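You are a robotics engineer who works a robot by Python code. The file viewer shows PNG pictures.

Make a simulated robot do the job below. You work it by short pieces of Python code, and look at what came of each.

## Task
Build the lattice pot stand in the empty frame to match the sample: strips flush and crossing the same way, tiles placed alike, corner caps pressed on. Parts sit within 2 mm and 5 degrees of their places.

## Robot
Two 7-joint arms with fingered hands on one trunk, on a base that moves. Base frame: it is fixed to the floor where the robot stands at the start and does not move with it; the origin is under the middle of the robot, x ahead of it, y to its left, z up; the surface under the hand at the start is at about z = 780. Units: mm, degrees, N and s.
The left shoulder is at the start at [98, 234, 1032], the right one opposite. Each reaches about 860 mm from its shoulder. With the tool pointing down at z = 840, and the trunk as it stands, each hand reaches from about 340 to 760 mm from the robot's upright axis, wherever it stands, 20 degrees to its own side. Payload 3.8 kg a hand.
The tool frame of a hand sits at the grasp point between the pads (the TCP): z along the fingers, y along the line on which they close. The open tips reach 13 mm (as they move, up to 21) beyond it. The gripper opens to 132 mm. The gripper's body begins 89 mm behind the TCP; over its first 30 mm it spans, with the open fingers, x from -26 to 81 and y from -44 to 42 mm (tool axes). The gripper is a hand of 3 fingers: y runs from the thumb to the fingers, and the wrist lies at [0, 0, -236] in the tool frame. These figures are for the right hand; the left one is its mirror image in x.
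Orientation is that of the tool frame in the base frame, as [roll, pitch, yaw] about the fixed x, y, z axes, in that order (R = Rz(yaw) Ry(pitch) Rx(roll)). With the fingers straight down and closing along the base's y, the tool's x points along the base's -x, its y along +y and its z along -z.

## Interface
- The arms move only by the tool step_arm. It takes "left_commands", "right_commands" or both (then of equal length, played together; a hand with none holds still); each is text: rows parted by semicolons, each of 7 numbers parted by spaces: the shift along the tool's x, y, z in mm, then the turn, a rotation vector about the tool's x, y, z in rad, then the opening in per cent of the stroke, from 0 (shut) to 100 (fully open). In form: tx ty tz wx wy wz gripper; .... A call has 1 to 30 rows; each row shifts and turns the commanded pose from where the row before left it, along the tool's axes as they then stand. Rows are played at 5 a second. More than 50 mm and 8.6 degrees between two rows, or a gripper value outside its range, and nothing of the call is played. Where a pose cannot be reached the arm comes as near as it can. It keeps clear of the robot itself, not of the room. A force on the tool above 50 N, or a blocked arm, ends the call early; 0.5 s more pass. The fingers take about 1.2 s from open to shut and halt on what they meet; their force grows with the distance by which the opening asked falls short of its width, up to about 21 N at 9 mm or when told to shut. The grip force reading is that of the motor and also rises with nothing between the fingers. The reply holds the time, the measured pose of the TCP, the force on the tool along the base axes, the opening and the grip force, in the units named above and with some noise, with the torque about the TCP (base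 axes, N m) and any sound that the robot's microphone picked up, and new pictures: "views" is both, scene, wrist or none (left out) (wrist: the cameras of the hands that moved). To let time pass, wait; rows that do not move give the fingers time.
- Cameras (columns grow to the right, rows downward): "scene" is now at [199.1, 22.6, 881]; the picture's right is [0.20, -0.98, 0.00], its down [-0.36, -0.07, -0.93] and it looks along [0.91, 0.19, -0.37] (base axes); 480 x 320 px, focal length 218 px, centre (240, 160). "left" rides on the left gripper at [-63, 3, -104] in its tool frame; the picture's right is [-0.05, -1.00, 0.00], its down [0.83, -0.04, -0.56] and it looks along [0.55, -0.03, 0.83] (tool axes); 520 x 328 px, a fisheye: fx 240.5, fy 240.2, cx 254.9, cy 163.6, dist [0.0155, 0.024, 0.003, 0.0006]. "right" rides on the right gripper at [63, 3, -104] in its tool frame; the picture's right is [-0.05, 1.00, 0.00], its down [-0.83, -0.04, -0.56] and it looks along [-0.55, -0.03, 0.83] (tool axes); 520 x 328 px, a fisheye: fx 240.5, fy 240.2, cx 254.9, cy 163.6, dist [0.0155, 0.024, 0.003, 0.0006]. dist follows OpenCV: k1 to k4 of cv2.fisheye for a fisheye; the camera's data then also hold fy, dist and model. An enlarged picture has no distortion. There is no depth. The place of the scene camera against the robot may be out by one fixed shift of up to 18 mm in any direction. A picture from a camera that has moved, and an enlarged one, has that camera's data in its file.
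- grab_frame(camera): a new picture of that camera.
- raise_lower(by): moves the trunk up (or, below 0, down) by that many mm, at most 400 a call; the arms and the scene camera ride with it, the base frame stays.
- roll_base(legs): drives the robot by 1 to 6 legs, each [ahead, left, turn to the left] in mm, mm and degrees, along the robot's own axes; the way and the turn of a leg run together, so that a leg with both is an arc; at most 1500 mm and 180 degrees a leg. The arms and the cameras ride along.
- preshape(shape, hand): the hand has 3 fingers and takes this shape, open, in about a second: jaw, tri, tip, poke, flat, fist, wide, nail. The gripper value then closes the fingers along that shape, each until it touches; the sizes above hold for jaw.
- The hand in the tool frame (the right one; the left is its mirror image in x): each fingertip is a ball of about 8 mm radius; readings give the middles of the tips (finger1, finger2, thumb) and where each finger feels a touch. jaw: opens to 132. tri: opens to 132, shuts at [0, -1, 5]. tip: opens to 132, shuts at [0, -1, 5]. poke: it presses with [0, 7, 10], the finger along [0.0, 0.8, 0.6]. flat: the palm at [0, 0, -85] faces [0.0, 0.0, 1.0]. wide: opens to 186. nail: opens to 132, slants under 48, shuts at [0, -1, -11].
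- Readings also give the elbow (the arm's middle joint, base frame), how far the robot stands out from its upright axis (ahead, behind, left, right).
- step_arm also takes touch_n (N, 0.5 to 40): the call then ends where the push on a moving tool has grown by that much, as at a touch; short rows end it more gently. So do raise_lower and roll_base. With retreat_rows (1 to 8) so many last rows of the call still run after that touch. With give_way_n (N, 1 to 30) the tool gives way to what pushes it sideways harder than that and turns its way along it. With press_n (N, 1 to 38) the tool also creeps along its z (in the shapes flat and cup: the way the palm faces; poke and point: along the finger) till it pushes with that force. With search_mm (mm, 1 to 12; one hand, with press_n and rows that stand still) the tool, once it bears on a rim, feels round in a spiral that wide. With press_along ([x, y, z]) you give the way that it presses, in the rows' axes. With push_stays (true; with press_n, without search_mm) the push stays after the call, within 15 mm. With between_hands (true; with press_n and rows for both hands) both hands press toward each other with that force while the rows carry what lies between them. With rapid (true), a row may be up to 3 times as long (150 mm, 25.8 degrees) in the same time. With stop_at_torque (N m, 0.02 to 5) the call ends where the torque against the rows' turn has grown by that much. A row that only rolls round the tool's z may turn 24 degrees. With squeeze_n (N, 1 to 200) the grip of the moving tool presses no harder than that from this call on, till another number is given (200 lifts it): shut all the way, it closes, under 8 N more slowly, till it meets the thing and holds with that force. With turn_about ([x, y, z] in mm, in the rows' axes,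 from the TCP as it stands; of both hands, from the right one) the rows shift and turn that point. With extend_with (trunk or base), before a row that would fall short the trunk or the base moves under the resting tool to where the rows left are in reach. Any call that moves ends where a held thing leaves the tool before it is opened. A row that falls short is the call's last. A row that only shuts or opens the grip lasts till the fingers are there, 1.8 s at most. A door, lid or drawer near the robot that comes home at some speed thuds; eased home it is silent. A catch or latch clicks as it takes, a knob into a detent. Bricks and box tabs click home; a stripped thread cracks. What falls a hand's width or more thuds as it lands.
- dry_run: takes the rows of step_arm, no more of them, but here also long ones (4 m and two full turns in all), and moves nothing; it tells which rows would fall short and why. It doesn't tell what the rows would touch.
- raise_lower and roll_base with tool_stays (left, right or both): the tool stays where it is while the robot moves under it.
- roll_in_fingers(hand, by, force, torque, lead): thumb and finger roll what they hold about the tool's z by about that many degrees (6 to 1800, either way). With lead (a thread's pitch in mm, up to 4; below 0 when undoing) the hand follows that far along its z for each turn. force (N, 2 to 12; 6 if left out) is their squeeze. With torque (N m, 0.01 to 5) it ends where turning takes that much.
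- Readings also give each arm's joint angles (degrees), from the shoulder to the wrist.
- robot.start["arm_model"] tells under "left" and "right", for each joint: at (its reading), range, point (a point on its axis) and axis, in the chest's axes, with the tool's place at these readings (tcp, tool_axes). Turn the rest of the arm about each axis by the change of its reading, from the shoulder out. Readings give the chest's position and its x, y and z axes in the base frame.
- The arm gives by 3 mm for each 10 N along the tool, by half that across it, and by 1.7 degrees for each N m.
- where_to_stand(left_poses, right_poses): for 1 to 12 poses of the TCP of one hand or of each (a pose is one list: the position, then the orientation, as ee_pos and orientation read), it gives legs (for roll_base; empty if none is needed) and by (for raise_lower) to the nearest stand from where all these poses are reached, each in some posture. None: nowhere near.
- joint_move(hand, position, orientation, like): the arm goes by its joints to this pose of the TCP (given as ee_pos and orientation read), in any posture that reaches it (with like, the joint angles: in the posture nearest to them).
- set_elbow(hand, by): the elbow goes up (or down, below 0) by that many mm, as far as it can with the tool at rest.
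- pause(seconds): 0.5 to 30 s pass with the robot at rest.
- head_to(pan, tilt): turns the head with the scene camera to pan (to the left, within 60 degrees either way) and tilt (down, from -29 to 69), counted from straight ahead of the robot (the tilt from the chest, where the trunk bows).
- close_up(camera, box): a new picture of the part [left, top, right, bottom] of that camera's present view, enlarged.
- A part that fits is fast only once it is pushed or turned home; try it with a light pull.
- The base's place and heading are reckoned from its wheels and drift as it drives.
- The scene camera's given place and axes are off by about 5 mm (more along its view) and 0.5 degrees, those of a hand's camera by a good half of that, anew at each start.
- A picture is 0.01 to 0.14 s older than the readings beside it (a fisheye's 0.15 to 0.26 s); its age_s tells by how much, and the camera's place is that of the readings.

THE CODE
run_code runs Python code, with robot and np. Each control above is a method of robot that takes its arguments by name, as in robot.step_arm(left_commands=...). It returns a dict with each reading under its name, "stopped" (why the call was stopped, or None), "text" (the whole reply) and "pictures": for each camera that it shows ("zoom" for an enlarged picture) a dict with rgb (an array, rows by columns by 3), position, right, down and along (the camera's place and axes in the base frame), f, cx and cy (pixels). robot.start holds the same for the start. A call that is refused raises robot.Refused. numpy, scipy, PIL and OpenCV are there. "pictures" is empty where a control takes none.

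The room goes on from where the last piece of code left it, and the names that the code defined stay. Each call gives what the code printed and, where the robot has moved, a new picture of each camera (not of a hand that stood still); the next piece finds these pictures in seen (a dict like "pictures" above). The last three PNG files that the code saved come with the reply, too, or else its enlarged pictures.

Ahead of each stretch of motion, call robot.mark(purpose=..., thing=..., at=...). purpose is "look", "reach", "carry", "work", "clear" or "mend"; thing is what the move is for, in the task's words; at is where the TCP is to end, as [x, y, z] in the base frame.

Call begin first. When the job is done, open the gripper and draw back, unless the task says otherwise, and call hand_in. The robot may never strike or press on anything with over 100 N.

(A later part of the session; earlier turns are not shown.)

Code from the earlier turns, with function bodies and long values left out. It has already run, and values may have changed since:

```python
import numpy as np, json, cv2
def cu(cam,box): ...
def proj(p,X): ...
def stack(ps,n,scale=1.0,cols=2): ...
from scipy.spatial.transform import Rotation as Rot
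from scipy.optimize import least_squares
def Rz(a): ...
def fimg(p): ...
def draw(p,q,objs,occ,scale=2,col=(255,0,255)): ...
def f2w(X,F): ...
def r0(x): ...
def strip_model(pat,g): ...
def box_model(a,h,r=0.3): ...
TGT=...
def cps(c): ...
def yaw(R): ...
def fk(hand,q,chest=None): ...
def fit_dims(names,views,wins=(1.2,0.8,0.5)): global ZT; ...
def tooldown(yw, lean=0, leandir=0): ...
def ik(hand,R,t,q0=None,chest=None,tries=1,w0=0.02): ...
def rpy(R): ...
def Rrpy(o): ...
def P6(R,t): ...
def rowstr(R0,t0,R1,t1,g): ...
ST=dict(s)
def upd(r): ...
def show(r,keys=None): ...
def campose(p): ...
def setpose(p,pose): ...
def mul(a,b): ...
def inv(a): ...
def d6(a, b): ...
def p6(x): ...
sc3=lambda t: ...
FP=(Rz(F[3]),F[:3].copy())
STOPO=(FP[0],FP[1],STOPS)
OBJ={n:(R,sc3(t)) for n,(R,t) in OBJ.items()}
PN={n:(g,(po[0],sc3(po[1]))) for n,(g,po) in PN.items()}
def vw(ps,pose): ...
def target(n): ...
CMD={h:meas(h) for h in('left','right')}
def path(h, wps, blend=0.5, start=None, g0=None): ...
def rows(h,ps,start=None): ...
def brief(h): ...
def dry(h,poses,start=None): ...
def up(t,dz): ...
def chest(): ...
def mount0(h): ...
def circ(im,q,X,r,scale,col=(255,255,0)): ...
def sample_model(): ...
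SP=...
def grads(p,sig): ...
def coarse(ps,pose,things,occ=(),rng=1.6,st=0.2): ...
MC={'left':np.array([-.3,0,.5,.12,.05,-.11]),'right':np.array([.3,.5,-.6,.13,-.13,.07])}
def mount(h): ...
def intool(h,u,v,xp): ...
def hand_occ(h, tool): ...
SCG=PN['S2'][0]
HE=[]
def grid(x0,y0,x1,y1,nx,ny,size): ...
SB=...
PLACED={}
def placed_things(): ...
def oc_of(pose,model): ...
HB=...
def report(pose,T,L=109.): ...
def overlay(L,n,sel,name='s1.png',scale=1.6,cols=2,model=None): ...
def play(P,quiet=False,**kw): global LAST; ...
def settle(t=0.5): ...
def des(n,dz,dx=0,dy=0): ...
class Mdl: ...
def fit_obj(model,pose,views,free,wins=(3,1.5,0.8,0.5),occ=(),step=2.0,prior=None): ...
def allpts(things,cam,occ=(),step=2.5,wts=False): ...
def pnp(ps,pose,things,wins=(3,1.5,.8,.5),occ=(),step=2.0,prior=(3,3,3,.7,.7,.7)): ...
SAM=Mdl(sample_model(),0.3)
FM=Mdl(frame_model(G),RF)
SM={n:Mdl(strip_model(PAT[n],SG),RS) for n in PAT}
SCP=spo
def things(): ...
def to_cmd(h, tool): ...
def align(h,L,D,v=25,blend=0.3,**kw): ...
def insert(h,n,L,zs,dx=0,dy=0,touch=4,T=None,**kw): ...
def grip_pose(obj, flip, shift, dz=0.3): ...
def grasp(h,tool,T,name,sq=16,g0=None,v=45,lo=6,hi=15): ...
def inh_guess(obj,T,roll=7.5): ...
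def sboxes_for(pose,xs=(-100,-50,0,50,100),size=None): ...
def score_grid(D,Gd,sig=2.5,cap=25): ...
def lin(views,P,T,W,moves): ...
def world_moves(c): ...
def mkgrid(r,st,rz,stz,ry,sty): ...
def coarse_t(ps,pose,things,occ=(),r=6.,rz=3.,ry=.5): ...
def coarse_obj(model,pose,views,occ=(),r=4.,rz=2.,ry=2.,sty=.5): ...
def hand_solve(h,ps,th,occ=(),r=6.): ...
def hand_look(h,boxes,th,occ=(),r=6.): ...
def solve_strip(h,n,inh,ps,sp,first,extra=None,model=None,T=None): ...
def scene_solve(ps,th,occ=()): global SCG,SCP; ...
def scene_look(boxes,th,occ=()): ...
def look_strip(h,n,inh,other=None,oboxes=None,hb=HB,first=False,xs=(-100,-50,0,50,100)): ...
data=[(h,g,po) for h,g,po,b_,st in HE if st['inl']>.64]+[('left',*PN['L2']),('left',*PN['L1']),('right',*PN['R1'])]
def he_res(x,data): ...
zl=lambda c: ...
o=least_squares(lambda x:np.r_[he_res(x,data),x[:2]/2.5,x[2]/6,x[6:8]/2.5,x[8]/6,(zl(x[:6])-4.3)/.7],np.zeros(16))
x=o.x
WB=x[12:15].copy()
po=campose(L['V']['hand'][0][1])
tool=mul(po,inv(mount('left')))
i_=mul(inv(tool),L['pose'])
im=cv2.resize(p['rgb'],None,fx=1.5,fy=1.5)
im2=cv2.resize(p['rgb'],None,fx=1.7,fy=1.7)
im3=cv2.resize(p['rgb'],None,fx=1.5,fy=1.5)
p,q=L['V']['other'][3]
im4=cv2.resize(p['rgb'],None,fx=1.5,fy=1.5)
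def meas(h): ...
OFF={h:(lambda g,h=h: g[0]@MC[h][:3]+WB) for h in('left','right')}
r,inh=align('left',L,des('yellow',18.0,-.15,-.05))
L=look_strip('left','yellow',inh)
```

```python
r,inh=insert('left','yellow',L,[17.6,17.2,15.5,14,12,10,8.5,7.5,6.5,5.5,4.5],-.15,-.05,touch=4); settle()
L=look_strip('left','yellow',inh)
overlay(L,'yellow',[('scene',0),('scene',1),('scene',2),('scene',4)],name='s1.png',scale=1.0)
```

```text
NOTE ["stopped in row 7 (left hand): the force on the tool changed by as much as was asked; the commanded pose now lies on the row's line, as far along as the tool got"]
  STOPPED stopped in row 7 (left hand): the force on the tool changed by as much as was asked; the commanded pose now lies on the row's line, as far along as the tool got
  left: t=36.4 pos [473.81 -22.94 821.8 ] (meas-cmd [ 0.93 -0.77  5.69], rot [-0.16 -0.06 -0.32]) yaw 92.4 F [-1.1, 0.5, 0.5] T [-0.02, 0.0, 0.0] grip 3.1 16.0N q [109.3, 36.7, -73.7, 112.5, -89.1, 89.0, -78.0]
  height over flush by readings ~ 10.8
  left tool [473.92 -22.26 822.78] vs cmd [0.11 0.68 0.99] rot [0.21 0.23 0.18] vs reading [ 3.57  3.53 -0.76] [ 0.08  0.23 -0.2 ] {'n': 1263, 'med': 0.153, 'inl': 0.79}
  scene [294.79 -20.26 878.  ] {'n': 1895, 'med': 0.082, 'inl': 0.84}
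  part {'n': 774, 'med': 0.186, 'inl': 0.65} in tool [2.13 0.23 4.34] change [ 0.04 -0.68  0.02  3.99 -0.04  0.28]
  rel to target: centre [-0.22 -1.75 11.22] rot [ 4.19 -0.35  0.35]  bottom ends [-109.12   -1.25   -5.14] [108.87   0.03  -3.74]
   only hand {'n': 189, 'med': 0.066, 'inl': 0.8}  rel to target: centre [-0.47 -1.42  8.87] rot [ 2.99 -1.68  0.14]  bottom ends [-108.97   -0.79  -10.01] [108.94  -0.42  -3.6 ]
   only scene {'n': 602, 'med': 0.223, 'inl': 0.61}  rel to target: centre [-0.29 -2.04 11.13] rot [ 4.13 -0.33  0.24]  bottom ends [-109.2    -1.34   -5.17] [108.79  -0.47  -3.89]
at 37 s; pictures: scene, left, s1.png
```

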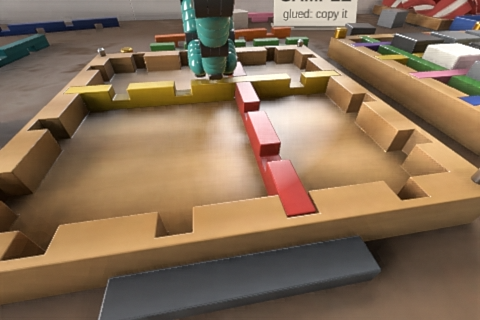

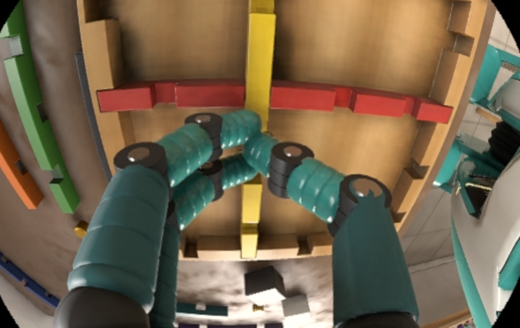

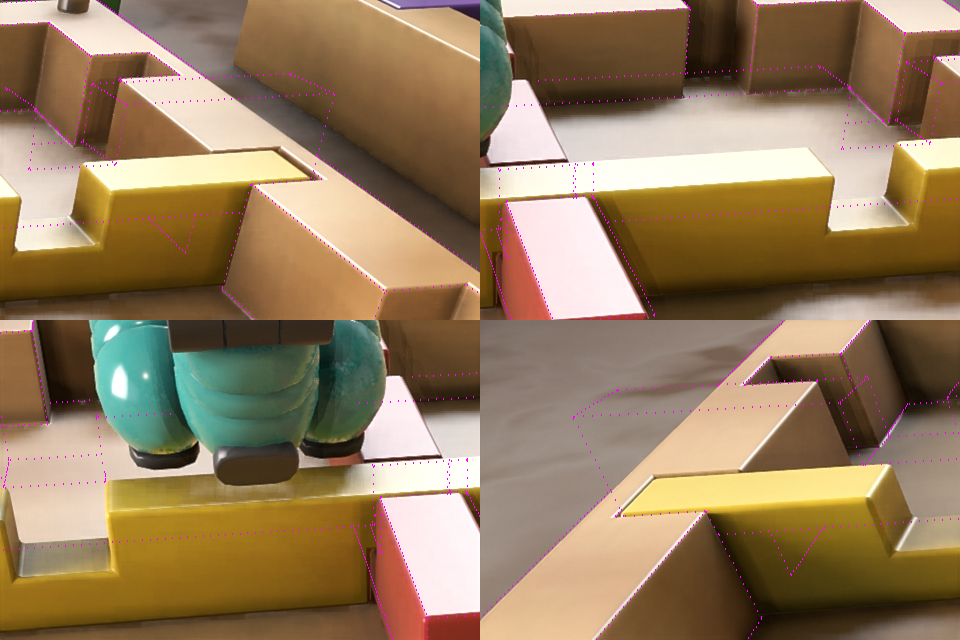

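```python
def seat_check(n,V,occ=()):
    oc=[oc_of(*x) for x in [(FP,FM)]+[(PLACED[k],SM[k]) for k in PLACED if k!=n]]+list(occ)
    g=PLACED.get(n,target(n))
    p6_,st=fit_obj(SM[n],g,V,range(6),occ=oc,wins=(1.5,1,.6,.5),step=1.5,prior=(1,1,3,2,2,1)); r6=mul(inv(target(n)),p6_)
    p_,st2=fit_obj(SM[n],g,V,[0,1,5],occ=oc,wins=(1,.6,.5),step=1.5,prior=(1,1,3,2,2,1)); r3=mul(inv(target(n)),p_)
    PLACED[n]=p_; print(f'  {n}: top ends z',[(r6[0]@[x,0,0]+r6[1])[2].round(2) for x in(-109,109)],st,' along/lateral',r3[1][:2],'yaw',round(yaw(r3[0]),2),st2)
V=L['V']['scene']+L['V']['hand']
seat_check('yellow',V,L['occ'][-1:]); seat_check('red',V,L['occ'][-1:])
DZ=1.2
CMD['left']=(CMD['left'][0],L['tool'][1]); Rc,tc=CMD['left']
TB=grip_pose(OBJ['blue'],True,3.5,DZ); TGn=grip_pose(OBJ['green'],True,-3.5,DZ)
PL=path('left',[(Rc,up(tc,35),10,110),(TB[0],up(TB[1],55)+[-30,-15,0],22,200),(TB[0],up(TB[1],22),22,100)])
Rr,tr=CMD['right']
PR=[(Rr,tr,100)]*3+path('right',[(TGn[0],up(TGn[1],70),22,140),(TGn[0],up(TGn[1],24),22,90)])
n=max(len(PL),len(PR)); print(len(PL),len(PR),robot.dry_run(left_commands=rows('left',PL+[PL[-1]]*(n-len(PL))),right_commands=rows('right',PR+[PR[-1]]*(n-len(PR))))['text'][:300])
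print(dry('left',[(TB[0],up(TB[1],50)),TB]))
```

```text
yellow: top ends z [np.float64(-0.06), np.float64(0.2)] {'n': 1483, 'med': 0.101, 'inl': 0.92}  along/lateral [ 0.46 -0.07] yaw 0.09 {'n': 1505, 'med': 0.117, 'inl': 0.9}
  red: top ends z [np.float64(-0.25), np.float64(-0.26)] {'n': 803, 'med': 0.11, 'inl': 0.86}  along/lateral [0.13 0.07] yaw 0.08 {'n': 970, 'med': 0.167, 'inl': 0.8}
17 17 every row is in reach
left fingertips at the last pose, as now bent (base frame): [[805.0, 252.0, 816.0], [797.0, 274.0, 816.0], [791.0, 259.0, 818.0]]
right fingertips at the last pose, as now bent (base frame): [[550.0, -71.0, 817.0], [549.0, -47.0, 817.0], [698.0, -52.0, 817.0]]
every row is in reach
at 37 s; pictures: scene
```

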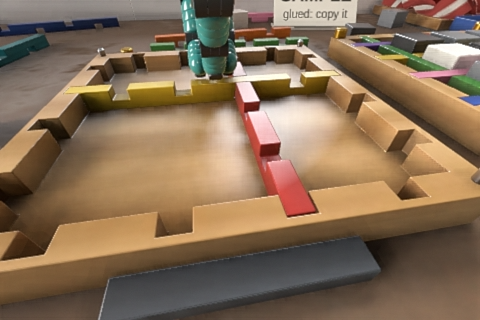

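```python
TR3=[cu('right',b) for b in [[0,0,90,90],[0,50,90,140],[0,90,120,210],[120,80,200,160],[170,0,280,110],[260,0,370,110],[170,90,280,200],[260,90,370,200],[230,180,380,300]]]
_,R3,_=hand_solve('right',TR3,placed_things()+[(SP,SAM)],[hand_occ('left',L['tool'])])
robot.mark(purpose='reach',thing='green strip (right hand) and blue strip (left hand)',at=[float(v) for v in TGn[1]])
r=play({'left':PL,'right':PR}); settle()
PBR=[[205,0,315,110],[200,90,300,190],[200,180,290,290],[380,0,520,140],[380,110,520,250],[0,0,160,150],[270,200,370,300],[130,200,230,300]]
ps,po,tool=hand_look('right',PBR,things()+[(SP,SAM)])
def locate(h,n,ps,po,tool,model=None,pose=None):
    m=SM[n] if model is None else model; g=OBJ[n] if pose is None else pose; ho=[hand_occ(h,tool)]
    g2,x=coarse_obj(m,g,vw(ps,po),ho,r=3,rz=0,ry=1)
    p4,st4=fit_obj(m,g2,vw(ps,po),[0,1,2,5],occ=ho,wins=(1.5,1,.6))
    p_,st=fit_obj(m,g2,vw(ps,po),[0,1,5],occ=ho,wins=(1.5,1,.6)); print('  ',n,p_[1],round(yaw(p_[0]),2),st,'moved',d6(g,p_),'in tool',mul(inv(tool),p_)[1],'free z',p4[1]-p_[1]); return p_
OBJ['green']=locate('right','green',ps,po,tool); toolR=tool
p=ps[1]; q=setpose(p,po); im=draw(p,q,[(*OBJ['green'],SM['green'][0])],[oc_of(OBJ['green'],SM['green'])],1.3)
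for f in ST['right_fingertips']: circ(im,q,tool[0]@f+tool[1],8,1.3)
p=cu('right',[160,80,350,200]); q=setpose(p,po); im1=cv2.resize(p['rgb'],None,fx=1.3,fy=1.3)
for f in ST['right_fingertips']: circ(im1,q,tool[0]@f+tool[1],8,1.3)
sp,spo=scene_look([[175,0,265,60]]+SB,placed_things()); q=setpose(sp[0],spo); im2=cv2.resize(sp[0]['rgb'],None,fx=1.5,fy=1.5)
for f in ST['right_fingertips']: circ(im2,q,tool[0]@f+tool[1],8,1.5)
stack([im1,im2],'s1.png')
```

```text
right tool [ 532.72 -272.5   932.16] vs cmd [-0.79  0.34  0.06] rot [ 0.08  0.19 -0.06] vs reading [ 1.55 -4.69  0.37] [ 0.31 -0.19  0.08] {'n': 2312, 'med': 0.122, 'inl': 0.81}
  left: t=40.8 pos [798.71 260.46 825.2 ] (meas-cmd [-3.35  0.21  2.38], rot [0.19 0.07 0.39]) yaw 109.5 F [0.8, -0.5, -0.6] T [0.0, -0.04, 0.01] grip 27.8 0.0N q [108.7, 42.5, -71.2, 34.3, -92.0, 89.1, -145.1]
  right: t=40.8 pos [626.61 -56.24 824.9 ] (meas-cmd [-0.8  -1.54  0.08], rot [ 0.09  0.2  -0.02]) yaw -87.4 F [-0.6, 0.4, -0.3] T [0.04, 0.0, -0.05] grip 29.2 0.1N q [107.4, 45.1, -72.0, 92.4, 88.1, -89.6, -111.9]
  right tool [625.69 -55.   825.62] vs cmd [-1.72 -0.31  0.8 ] rot [ 0.23  0.11 -0.05] vs reading [ 1.51 -5.08  2.15] [ 0.17 -0.29  0.01] {'n': 2231, 'med': 0.15, 'inl': 0.75}
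   green [627.39 -51.35 799.62] 92.64 {'n': 330, 'med': 0.084, 'inl': 0.86} moved [-0.16 -0.14  0.    0.    0.    0.02] in tool [-3.46 -1.91 26.02] free z [-0.01 -0.09  0.2 ]
  scene [294.93 -20.29 879.01] {'n': 2457, 'med': 0.084, 'inl': 0.92}
at 41 s; pictures: scene, right, left, s1.png
```

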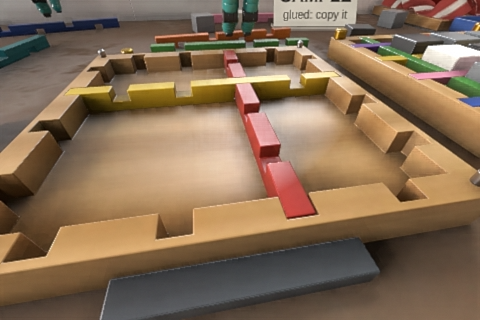

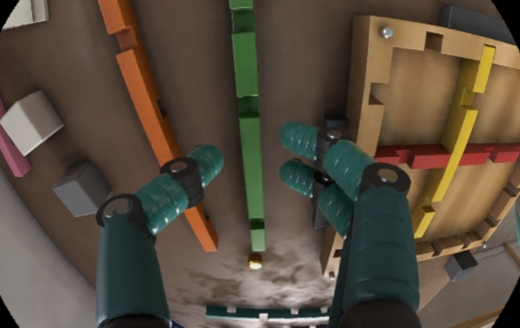

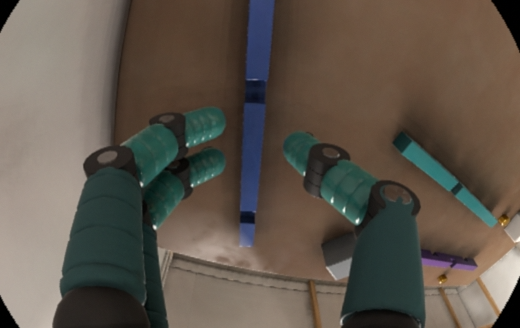

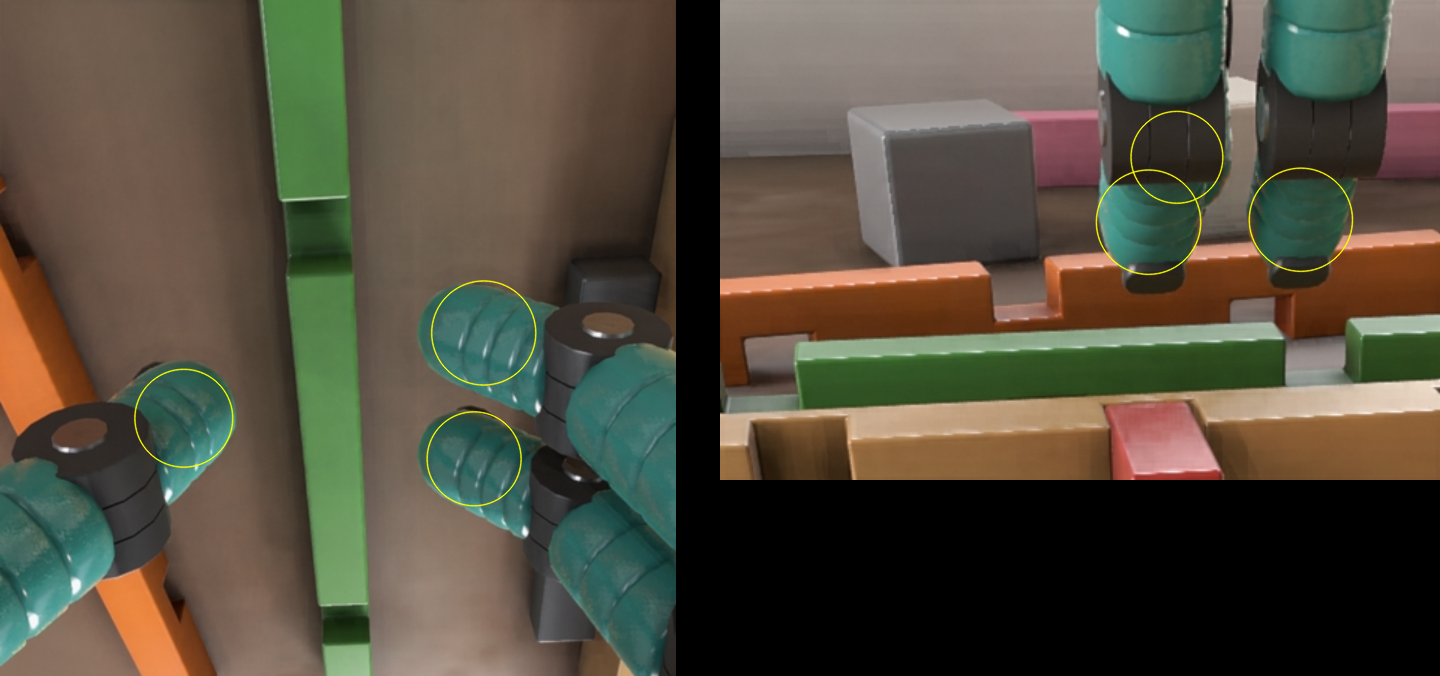

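```python
MC['right'][:3]+=mount0('right')[0].T@[0,.9,0]; toolR=mul(po,inv(mount('right')))
def carry(h,n,T,inh,via=(),lift=48,back=(0,0,0),hover=20.0,check=True):
    H=mul(des(n,hover),inv(inh))
    robot.mark(purpose='carry',thing=n+' strip',at=[float(v) for v in H[1]])
    P=path(h,[(T[0],up(T[1],lift)+back,0,90)]+list(via)+[(H[0],up(H[1],22),0,180),(H[0],H[1],0,50)])
    r=play({h:P}); settle(); OBJ.pop(n); print('  tips',ST[h+'_fingertips'],'touch',ST.get(h+'_touch'))
T=grip_pose(OBJ['green'],True,-3.5,DZ); inh=mul(inv(T),OBJ['green']); H=mul(des('green',20),inv(inh))
d=dry('right',[T,(T[0],up(T[1],48)),(H[0],up(H[1],22)),H,(H[0],up(H[1],-20))]); print(d); assert 'every' in d
grasp('right',toolR,T,'green strip')
carry('right','green',T,inh)
HBR=[[520-b[2]-10,b[1],520-b[0]-10,b[3]] for b in HB]; HBS={'left':HB,'right':HBR}
L=look_strip('right','green',inh,hb=HBR,first=True)
overlay(L,'green',[('hand',0),('hand',2),('scene',0),('scene',3)],name='s1.png',scale=1.0)
```

```text
every row is in reach
  NOTE ['left_mean force: [-0.19, 0.13, 0.16]', 'right_mean force: [-0.38, 0.52, -0.01]']
  right: t=43.8 pos [629.81 -55.34 800.  ] (meas-cmd [ 2.26 -0.49 -0.82], rot [ 0.32  0.31 -0.09]) yaw -87.4 F [1.2, 1.0, -0.2] T [-0.03, -0.01, 0.02] grip 13.2 16.2N q [105.3, 44.1, -73.0, 91.3, 85.9, -87.7, -112.5]
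  tips [[11.1, 11.1, 4.0], [-11.8, 12.2, 3.9], [0.8, -12.3, 2.4]] touch [[12.6, 6.4, 3.8], [-11.9, 5.3, 3.8], [0.6, -5.9, 3.2]]
  right: t=48.1 pos [442.41  50.06 828.9 ] (meas-cmd [ 1.22 -0.6   0.48], rot [0.39 0.12 0.28]) yaw -177.1 F [0.0, 0.1, -1.2] T [-0.02, -0.01, -0.02] grip 12.9 16.5N q [111.8, 30.3, -73.7, 116.1, 87.3, -91.0, 16.9]
  tips [[11.1, 11.1, 4.0], [-11.8, 12.2, 3.9], [0.8, -12.3, 2.4]] touch [[12.2, 6.2, 5.3], [-12.0, 6.1, 3.8], [-0.7, -6.0, 3.5]]
  right tool [442.91  50.1  828.23] vs cmd [ 1.72 -0.56 -0.18] rot [0.26 0.   0.23] vs reading [-1.69  2.16  1.44] [ 0.31 -0.17 -0.03] {'n': 1070, 'med': 0.09, 'inl': 0.86}
  scene [294.62 -20.26 876.36] {'n': 1990, 'med': 0.076, 'inl': 0.93}
  part {'n': 842, 'med': 0.08, 'inl': 0.89} in tool [-3.83  0.31 -0.18] change [ 0.33  0.31  1.38 -2.43  0.48  0.22]
  rel to target: centre [ 2.03 -0.32 21.2 ] rot [-2.17  0.47  0.45]  bottom ends [-107.09   -1.76    6.41] [110.9   -0.07   4.61]
   only hand {'n': 270, 'med': 0.053, 'inl': 0.94}  rel to target: centre [ 1.97 -0.27 21.29] rot [-2.87  0.46  0.46]  bottom ends [-107.14   -1.92    6.51] [110.84  -0.2    4.71]
   only scene {'n': 580, 'med': 0.067, 'inl': 0.88}  rel to target: centre [ 1.93 -0.61 21.38] rot [-1.91  0.36  0.26]  bottom ends [-107.17   -1.62    6.38] [110.83  -0.65   5.  ]
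at 49 s; pictures: scene, right, s1.png
```

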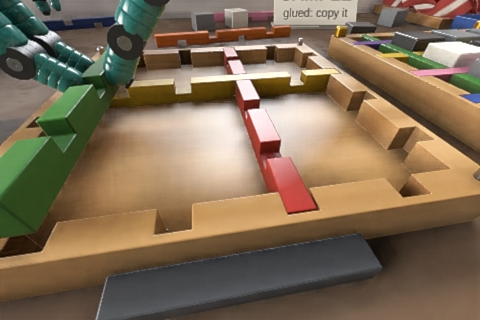

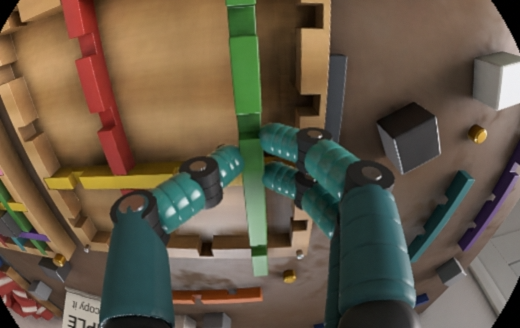

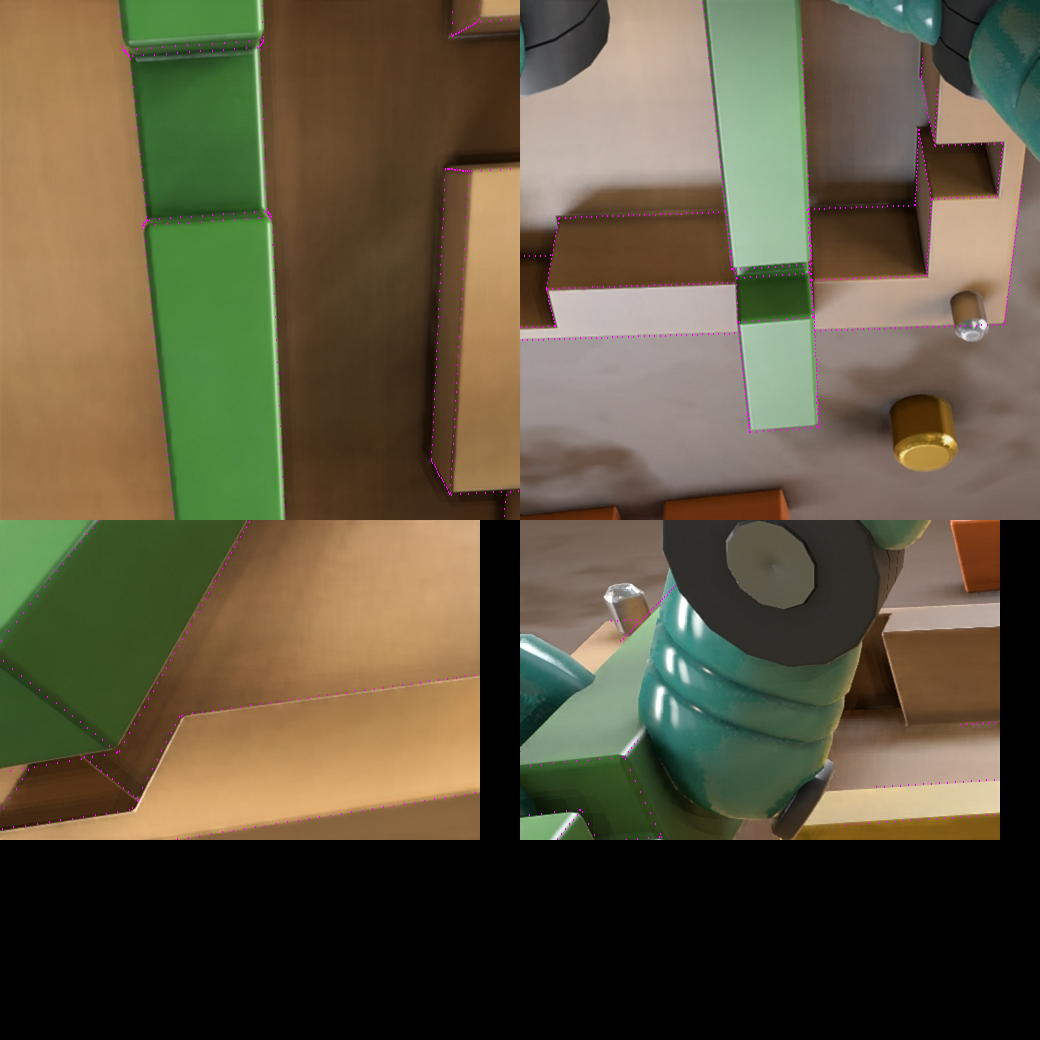

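```python
def best_offset(n):
    T=target(n); al=[0,0]; la=[0,0]
    for k,po in PLACED.items():
        if k==n or TGT[k][2]==TGT[n][2]: continue
        c=mul(inv(target(k)),T)[1]; X=np.array([c[0],0,0.])   # crossing point in k's axes
        d=T[0].T@((po[0]@X+po[1])-(target(k)[0]@X+target(k)[1])); al.append(d[0]); la.append(d[1])
    return (max(al)+min(al))/2,(max(la)+min(la))/2
dx,dy=best_offset('green'); print(dx,dy)
r,inh=align('right',L,des('green',18.0,dx,dy)); settle()
L=look_strip('right','green',inh,hb=HBR)
overlay(L,'green',[('hand',2),('scene',0)],name='s1.png',scale=1.0)
```

```text
-0.024571025188585262 0.22772837964500264
  right: t=49.4 pos [439.41  51.76 824.9 ] (meas-cmd [-1.42  1.18 -0.09], rot [0.32 0.17 0.04]) yaw -177.8 F [0.0, 0.1, 0.2] T [-0.01, 0.02, -0.02] grip 12.9 16.2N q [110.6, 31.1, -73.6, 117.8, 85.5, -89.3, 18.1]
  right tool [440.7   51.94 824.45] vs cmd [-0.13  1.35 -0.55] rot [0.21 0.09 0.04] vs reading [-0.59  2.62  1.73] [ 0.25 -0.24 -0.08] {'n': 979, 'med': 0.09, 'inl': 0.87}
  scene [294.61 -20.31 876.38] {'n': 1949, 'med': 0.074, 'inl': 0.94}
  part {'n': 819, 'med': 0.098, 'inl': 0.84} in tool [-4.09  0.31 -0.14] change [ 0.26  0.   -0.04 -0.27  0.05  0.01]
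  rel to target: centre [ 0.17  1.57 17.4 ] rot [-0.31  0.15 -0.18]  bottom ends [-108.87    1.84    1.99] [109.13   1.14   1.42]
   only hand {'n': 268, 'med': 0.053, 'inl': 0.9}  rel to target: centre [-0.1   1.62 17.51] rot [-0.67  0.1  -0.19]  bottom ends [-109.13    1.8     2.  ] [108.87   1.07   1.62]
   only scene {'n': 553, 'med': 0.061, 'inl': 0.86}  rel to target: centre [-0.22  1.19 17.65] rot [ 0.14  0.21 -0.18]  bottom ends [-109.27    1.58    2.35] [108.73   0.88   1.56]
at 50 s; pictures: scene, right, s1.png
```

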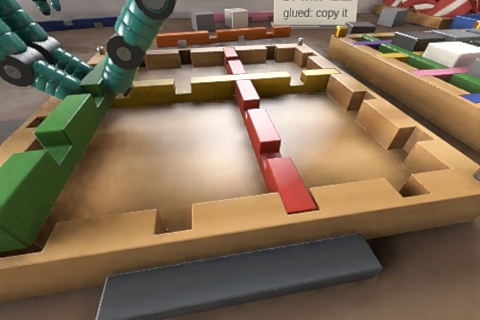

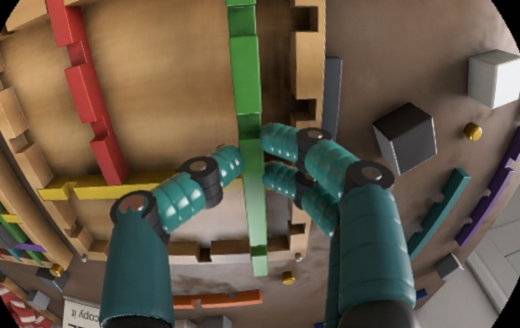

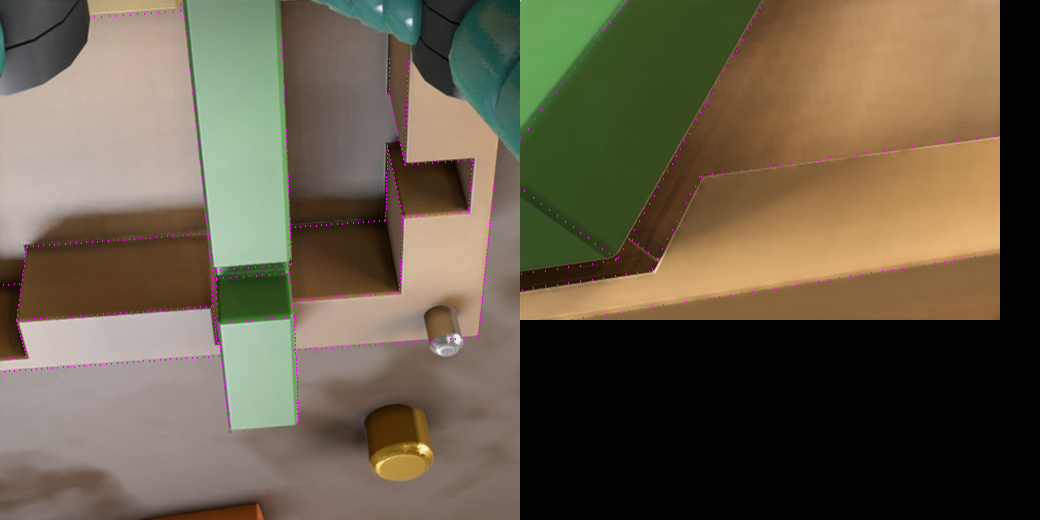

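```python
r,inh=align('right',L,des('green',16.9,dx,dy),blend=0.2); settle()
L=look_strip('right','green',inh,hb=HBR)
overlay(L,'green',[('hand',2),('scene',0)],name='s1.png',scale=1.0)
```

```text
right: t=50.6 pos [440.91  49.76 825.9 ] (meas-cmd [ 0.33 -0.81  1.97], rot [-0.    0.3  -0.14]) yaw -177.8 F [-0.4, 0.3, -0.3] T [0.0, 0.01, -0.04] grip 12.9 16.0N q [110.6, 31.3, -73.5, 118.0, 85.6, -89.4, 18.1]
  right tool [440.7   50.8  824.73] vs cmd [0.13 0.23 0.8 ] rot [-0.12  0.2  -0.15] vs reading [-0.42  0.82  1.9 ] [ 0.22 -0.13  0.05] {'n': 982, 'med': 0.091, 'inl': 0.87}
  scene [294.62 -20.29 876.37] {'n': 1931, 'med': 0.073, 'inl': 0.94}
  part {'n': 823, 'med': 0.081, 'inl': 0.89} in tool [-3.84 -0.03 -0.19] change [-0.26 -0.34  0.04  0.97 -0.46 -0.15]
  rel to target: centre [-0.14  0.1  17.73] rot [ 0.64 -0.33 -0.34]  bottom ends [-109.05    0.92    1.41] [108.94  -0.37   2.65]
   only hand {'n': 270, 'med': 0.052, 'inl': 0.91}  rel to target: centre [-0.24  0.13 17.82] rot [ 0.36 -0.38 -0.34]  bottom ends [-109.13    0.88    1.39] [108.86  -0.42   2.84]
   only scene {'n': 565, 'med': 0.068, 'inl': 0.84}  rel to target: centre [-0.5  -0.22 17.95] rot [ 1.   -0.28 -0.35]  bottom ends [-109.41    0.73    1.72] [108.58  -0.63   2.78]
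at 51 s; pictures: scene, s1.png
```

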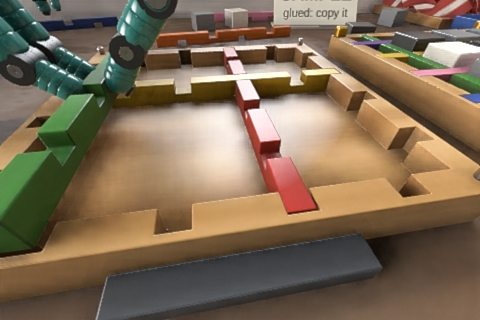

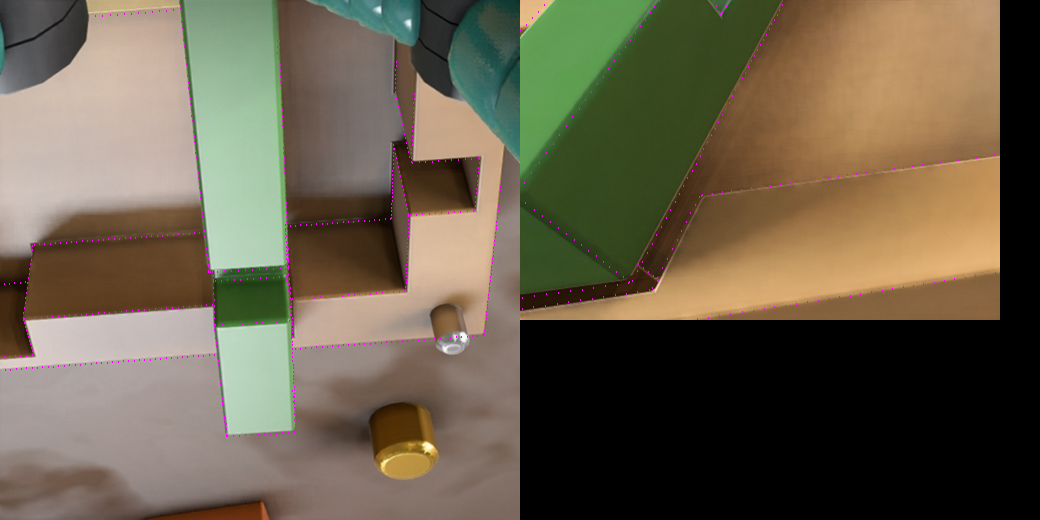

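```python
r,inh=insert('right','green',L,[17.5,17.0,15.7,14.2,12.5,10.5,8.5,7,5.5,4.5],dx,dy,touch=3.5); settle()
L=look_strip('right','green',inh,hb=HBR)
overlay(L,'green',[('hand',2),('scene',0)],name='s1.png',scale=1.0)
```

```text
right: t=53.5 pos [440.31  49.86 810.5 ] (meas-cmd [-0.51 -1.05 -1.02], rot [-0.06  0.18  0.02]) yaw -177.3 F [0.1, 1.5, -0.5] T [0.01, 0.0, 0.0] grip 12.9 15.8N q [109.4, 30.7, -75.0, 117.4, 83.9, -88.9, 17.4]
  height over flush by readings ~ 2.5
  right tool [440.64  50.23 810.15] vs cmd [-0.17 -0.68 -1.37] rot [0.01 0.   0.03] vs reading [-0.59  2.67  0.65] [ 0.28 -0.13 -0.06] {'n': 958, 'med': 0.083, 'inl': 0.88}
  scene [294.59 -20.26 876.4 ] {'n': 2060, 'med': 0.08, 'inl': 0.92}
  part {'n': 921, 'med': 0.112, 'inl': 0.88} in tool [-3.62 -0.12 -0.45] change [-0.21 -0.1   0.26 -0.21 -0.46 -0.05]
  rel to target: centre [-0.44 -0.54  3.4 ] rot [-0.08 -0.67  0.13]  bottom ends [-109.25   -0.82  -13.56] [108.74  -0.31 -11.03]
   only hand {'n': 274, 'med': 0.087, 'inl': 0.88}  rel to target: centre [-0.43 -0.51  3.44] rot [-0.08 -0.65  0.12]  bottom ends [-109.25   -0.76  -13.5 ] [108.74  -0.31 -11.01]
   only scene {'n': 651, 'med': 0.085, 'inl': 0.88}  rel to target: centre [-1.4  -1.07  3.91] rot [ 0.24 -0.47  0.29]  bottom ends [-110.27   -1.56  -12.69] [107.72  -0.44 -10.89]
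at 54 s; pictures: scene, right, s1.png
```

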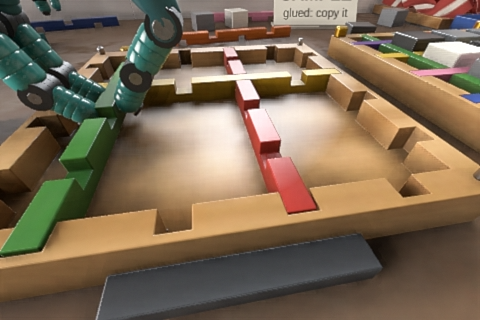

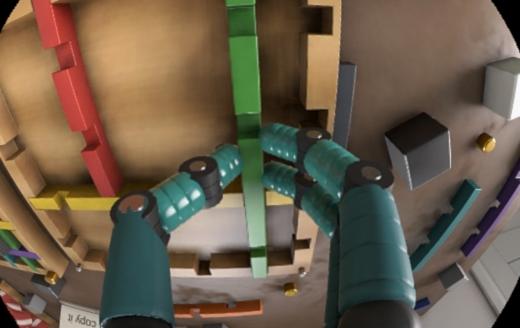

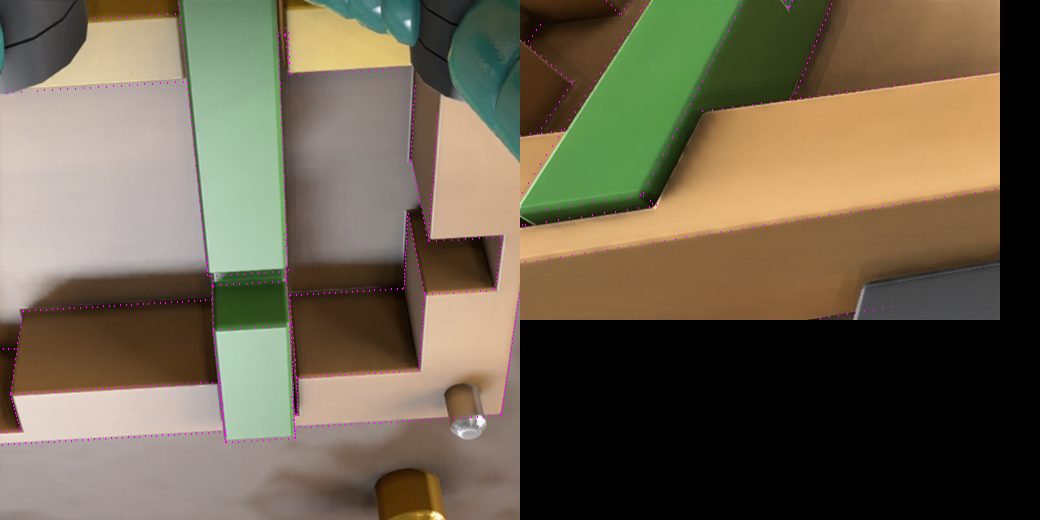

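```python
def release(h,name,tool=None,dz=2.0,g=15):
    if tool is not None: CMD[h]=(CMD[h][0],tool[1].copy())
    Rc,tc=CMD[h]; robot.mark(purpose='clear',thing=name,at=[float(v) for v in up(tc,45)])
    return play({h:[(Rc,up(tc,dz*.2),g*.6),(Rc,up(tc,dz*.6),g*.9),(Rc,up(tc,dz),g)]})
release('right','green strip',L['tool'])
Rc,tc=CMD['right']; TO=grip_pose(OBJ['orange'],True,-3.5,DZ)
robot.mark(purpose='reach',thing='orange strip',at=[float(v) for v in TO[1]])
P=path('right',[(Rc,up(tc,36),20,100),(TO[0],up(TO[1],52),22,190),(TO[0],up(TO[1],24),22,90)])
d=robot.dry_run(right_commands=rows('right',P))['text'].split('\n')[0]; print(d); assert 'every' in d
r=play({'right':P}); settle()
CB=SB+[[0,30,110,110],[40,15,150,90],[0,170,110,270]]
PLACED['green']=target('green')
sp,spo=scene_look(CB,placed_things())
for n in PLACED: seat_check(n,vw(sp,spo))
OBJ.pop('green',None)
ps,po,tool=hand_look('left',[[205,0,315,110],[200,80,300,180],[200,170,290,260],[380,110,470,200],[440,160,520,250],[400,230,500,300],[310,220,380,290]],things())
OBJ['blue']=locate('left','blue',ps,po,tool); toolL=tool
objs=[(*p_,m_[0]) for p_,m_ in things()]; occ=[oc_of(*x) for x in things()]
stack([draw(ps[i],setpose(ps[i],po),objs,occ,1.0) for i in(1,2,4)],'s1.png',cols=3)
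```

```text
right: t=55.2 pos [440.41  50.96 811.8 ] (meas-cmd [-0.24  0.74 -0.36], rot [-0.05  0.08  0.02]) yaw -177.3 F [-0.2, -0.1, 1.4] T [0.01, -0.01, 0.03] grip 18.5 0.1N q [109.6, 30.7, -74.8, 117.4, 84.1, -89.0, 17.4]
every row is in reach
  right: t=59.0 pos [686.01 -42.84 823.5 ] (meas-cmd [ 0.67  2.11 -1.32], rot [ 0.03  0.41 -0.27]) yaw 100.4 F [-0.2, 0.0, 0.6] T [0.01, -0.02, 0.02] grip 28.1 0.1N q [110.3, 38.2, -73.2, 74.2, 88.6, -89.3, 49.4]
  scene [294.68 -20.55 876.91] {'n': 3360, 'med': 0.104, 'inl': 0.89}
  red: top ends z [np.float64(-0.29), np.float64(0.14)] {'n': 381, 'med': 0.069, 'inl': 0.89}  along/lateral [0.29 0.13] yaw 0.08 {'n': 387, 'med': 0.107, 'inl': 0.9}
  yellow: top ends z [np.float64(-0.02), np.float64(0.12)] {'n': 638, 'med': 0.075, 'inl': 0.95}  along/lateral [-0.05 -0.07] yaw -0.07 {'n': 637, 'med': 0.099, 'inl': 0.95}
  green: top ends z [np.float64(1.23), np.float64(0.73)] {'n': 833, 'med': 0.053, 'inl': 0.89}  along/lateral [0.26 0.17] yaw 0.04 {'n': 836, 'med': 0.124, 'inl': 0.9}
  left tool [801.11 260.64 825.66] vs cmd [-0.95  0.39  2.84] rot [0.38 0.07 0.23] vs reading [ 2.27  4.04 -0.47] [ 0.02  0.08 -0.04] {'n': 1095, 'med': 0.141, 'inl': 0.78}
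   blue [800.97 263.25 799.62] -70.94 {'n': 253, 'med': 0.132, 'inl': 0.95} moved [ 0.32 -0.04  0.    0.    0.   -0.05] in tool [ 2.33  0.71 26.06] free z [ 0.27 -0.68  1.47]
at 60 s; pictures: scene, right, s1.png
```

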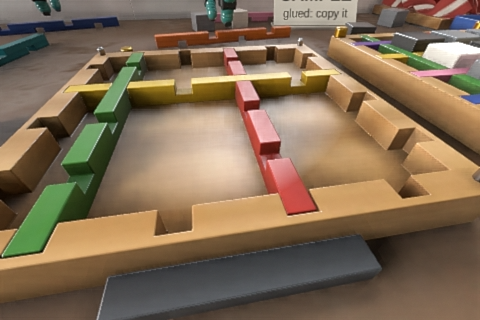

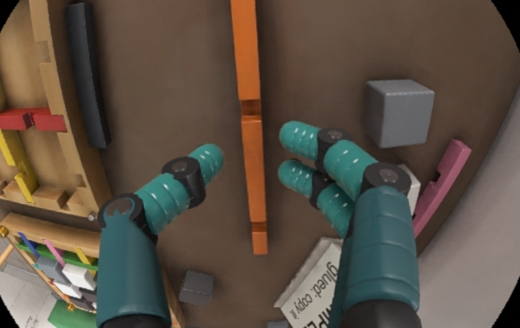

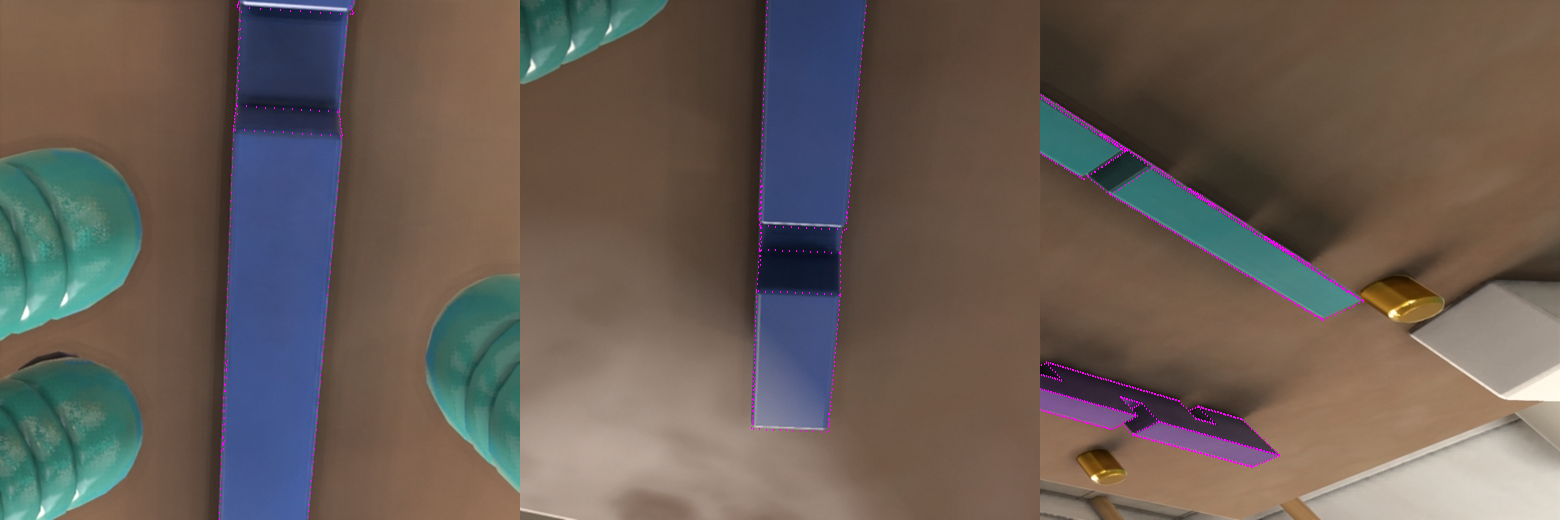

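```python
T=grip_pose(OBJ['blue'],True,3.5,DZ); inh=mul(inv(T),OBJ['blue']); H=mul(des('blue',20),inv(inh)); print(H[1],yaw(H[0]))
via=[(tooldown(165),np.array([640,215,850.]),0,180),(tooldown(240),np.array([480,100,850.]),0,180),(H[0],np.array([405,15,850.]),0,160)]
d=dry('left',[T,(T[0],up(T[1],48)+[-15,-6,0])]+[v[:2] for v in via]+[(H[0],up(H[1],22)),H,(H[0],up(H[1],-20))]); print(d); assert 'every' in d
grasp('left',toolL,T,'blue strip')
carry('left','blue',T,inh,via=via,back=(-15,-6,0))
L=look_strip('left','blue',inh,first=True)
overlay(L,'blue',[('hand',0),('hand',2),('scene',0),('scene',-3)],name='s1.png',scale=1.0)
```

```text
[375.89 -20.9  828.42] -87.37886628002403
every row is in reach
  NOTE ['left_mean force: [0.18, 0.11, 0.29]', 'right_mean force: [0.02, 0.1, 0.18]']
  left: t=62.3 pos [800.31 259.96 799.1 ] (meas-cmd [-1.81  0.02 -1.72], rot [ 0.03  0.16 -0.03]) yaw 108.8 F [-0.6, 0.0, 0.3] T [0.0, 0.0, 0.0] grip 10.9 15.4N q [106.8, 41.6, -71.2, 33.1, -91.9, 86.8, -146.4]
  tips [[-10.5, 12.0, 5.8], [12.2, 11.4, 4.9], [-0.1, -12.1, 2.9]] touch [[-12.3, 6.4, 3.7], [10.6, 6.4, 4.4], [0.4, -5.9, 3.1]]
  left: t=68.6 pos [375.51 -20.14 824.5 ] (meas-cmd [-0.38  0.77 -3.92], rot [-0.01  0.3   0.18]) yaw -87.2 F [0.3, -1.4, -1.1] T [0.0, -0.02, -0.02] grip 11.2 15.9N q [113.1, 31.4, -76.5, 130.3, -92.5, 88.8, 126.1]
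  tips [[-11.7, 12.0, 3.7], [12.2, 11.4, 4.9], [-0.1, -12.1, 2.9]] touch [[-12.1, 6.1, 3.9], [11.1, 5.6, 4.3], [-0.2, -6.3, 2.8]]
  left tool [376.44 -20.53 825.83] vs cmd [ 0.55  0.37 -2.59] rot [ 0.07  0.39 -0.  ] vs reading [ 5.58 -3.28  0.19] [ 0.27 -0.07 -0.14] {'n': 1127, 'med': 0.117, 'inl': 0.86}
  scene [294.67 -20.34 876.97] {'n': 602, 'med': 0.082, 'inl': 0.88}
  part {'n': 459, 'med': 0.065, 'inl': 0.97} in tool [ 2.33  0.6  -1.45] change [ 1.17  0.6   2.65 -2.82  0.77  0.77]
  rel to target: centre [ 1.52  0.02 20.06] rot [-2.43  0.68  0.76]  bottom ends [-107.65   -2.07    5.7 ] [110.32   0.78   3.06]
   only hand {'n': 242, 'med': 0.05, 'inl': 0.96}  rel to target: centre [ 1.44  0.02 20.04] rot [-2.49  0.67  0.73]  bottom ends [-107.72   -2.03    5.66] [110.24   0.7    3.06]
   only scene {'n': 214, 'med': 0.051, 'inl': 0.97}  rel to target: centre [ 1.41  0.04 20.08] rot [-2.08  0.62  0.89]  bottom ends [-107.74   -2.2     5.6 ] [110.23   1.15   3.19]
at 69 s; pictures: scene, left, s1.png
```

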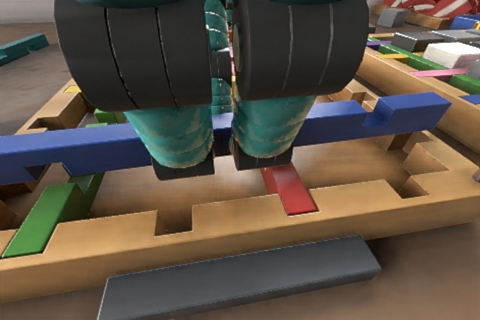

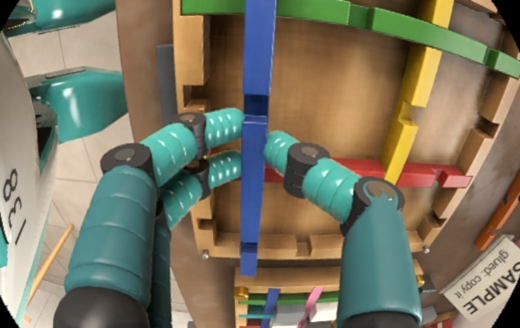

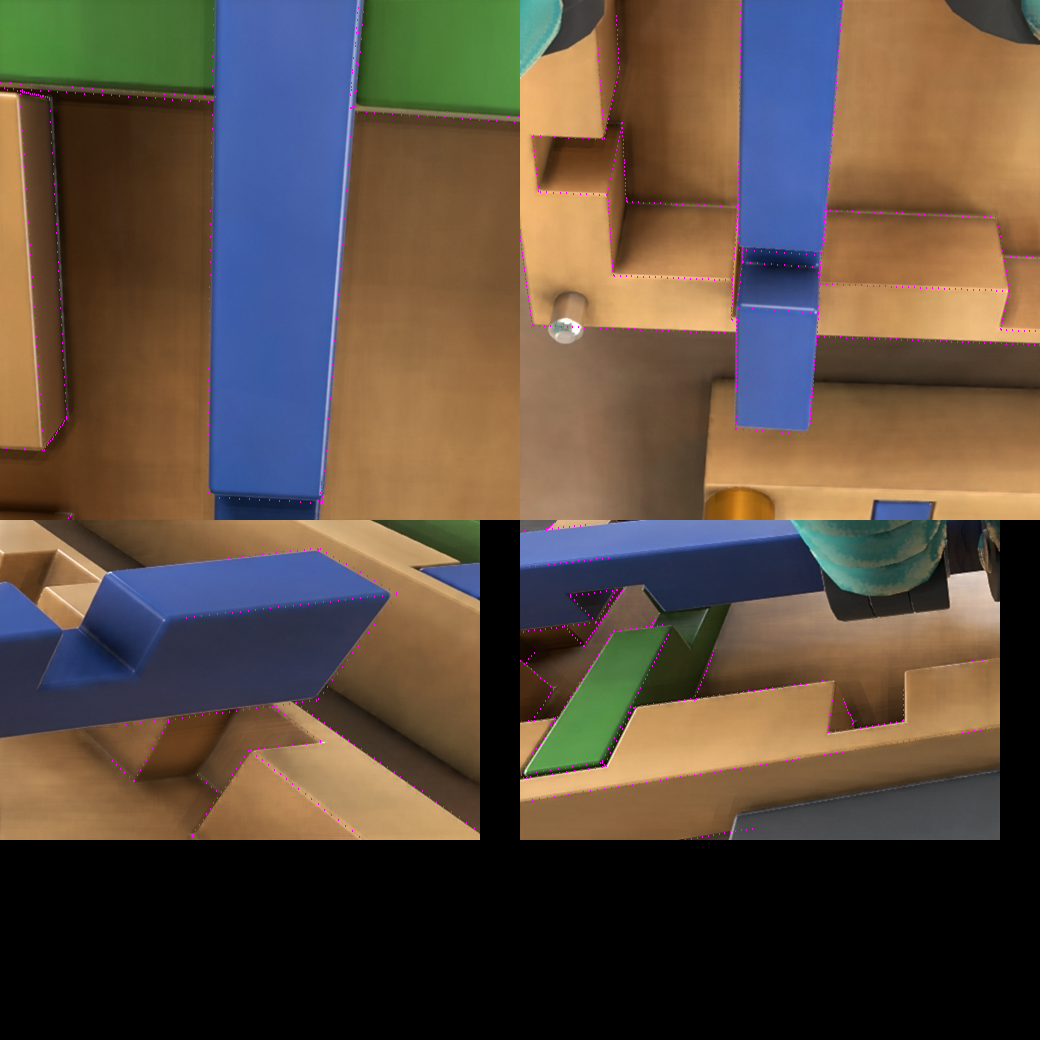

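```python
V=L['V']['hand']+L['V']['scene']+vw(sp,spo)
def recheck(L,n,extra=()):
    for k in PLACED: seat_check(k,L['V']['hand']+L['V']['scene']+list(extra),[L['occ'][-1],oc_of(L['pose'],SM[n])])
recheck(L,'blue')
dx,dy=best_offset('blue'); print(dx,dy)
r,inh=align('left',L,des('blue',17.8,dx,dy)); settle()
L=look_strip('left','blue',inh)
overlay(L,'blue',[('hand',2),('scene',0)],name='s1.png',scale=1.0)
```

```text
red: top ends z [np.float64(0.86), np.float64(-0.67)] {'n': 51, 'med': 0.049, 'inl': 0.92}  along/lateral [-0.79  0.16] yaw 0.04 {'n': 87, 'med': 0.078, 'inl': 0.91}
  yellow: top ends z [np.float64(0.36), np.float64(2.2)] {'n': 316, 'med': 0.07, 'inl': 0.92}  along/lateral [ 0.02 -0.12] yaw -0.0 {'n': 310, 'med': 0.103, 'inl': 0.74}
  green: top ends z [np.float64(0.17), np.float64(0.39)] {'n': 354, 'med': 0.083, 'inl': 0.81}  along/lateral [0.08 0.23] yaw -0.02 {'n': 357, 'med': 0.152, 'inl': 0.75}
0.1308341611542611 0.35939086911427887
  left: t=70.0 pos [375.91 -24.14 824.1 ] (meas-cmd [-0.23 -2.22  0.53], rot [0.13 0.17 0.36]) yaw -87.8 F [0.7, 0.1, -0.8] T [0.0, 0.0, -0.02] grip 11.2 15.9N q [112.5, 31.2, -76.2, 128.0, -90.4, 88.5, 123.3]
  left tool [376.52 -23.34 824.23] vs cmd [ 0.38 -1.42  0.66] rot [0.17 0.3  0.24] vs reading [ 5.34 -2.62 -1.31] [ 0.28  0.   -0.17] {'n': 1116, 'med': 0.107, 'inl': 0.85}
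  scene [294.7  -20.29 877.11] {'n': 721, 'med': 0.072, 'inl': 0.89}
  part {'n': 526, 'med': 0.076, 'inl': 0.94} in tool [ 2.35  0.61 -1.38] change [-0.02  0.01 -0.07  0.58 -0.02  0.01]
  rel to target: centre [-1.33  0.05 18.39] rot [ 0.48 -0.11  0.25]  bottom ends [-110.3    -0.3     2.48] [107.7    0.66   2.9 ]
   only hand {'n': 243, 'med': 0.054, 'inl': 0.9}  rel to target: centre [-1.39  0.04 18.43] rot [-0.14 -0.11  0.21]  bottom ends [-110.36   -0.41    2.53] [107.64   0.41   2.93]
   only scene {'n': 284, 'med': 0.09, 'inl': 0.9}  rel to target: centre [-1.35  0.08 18.4 ] rot [ 0.65 -0.16  0.35]  bottom ends [-110.3    -0.4     2.39] [107.69   0.93   3.02]
at 71 s; pictures: scene, s1.png
```

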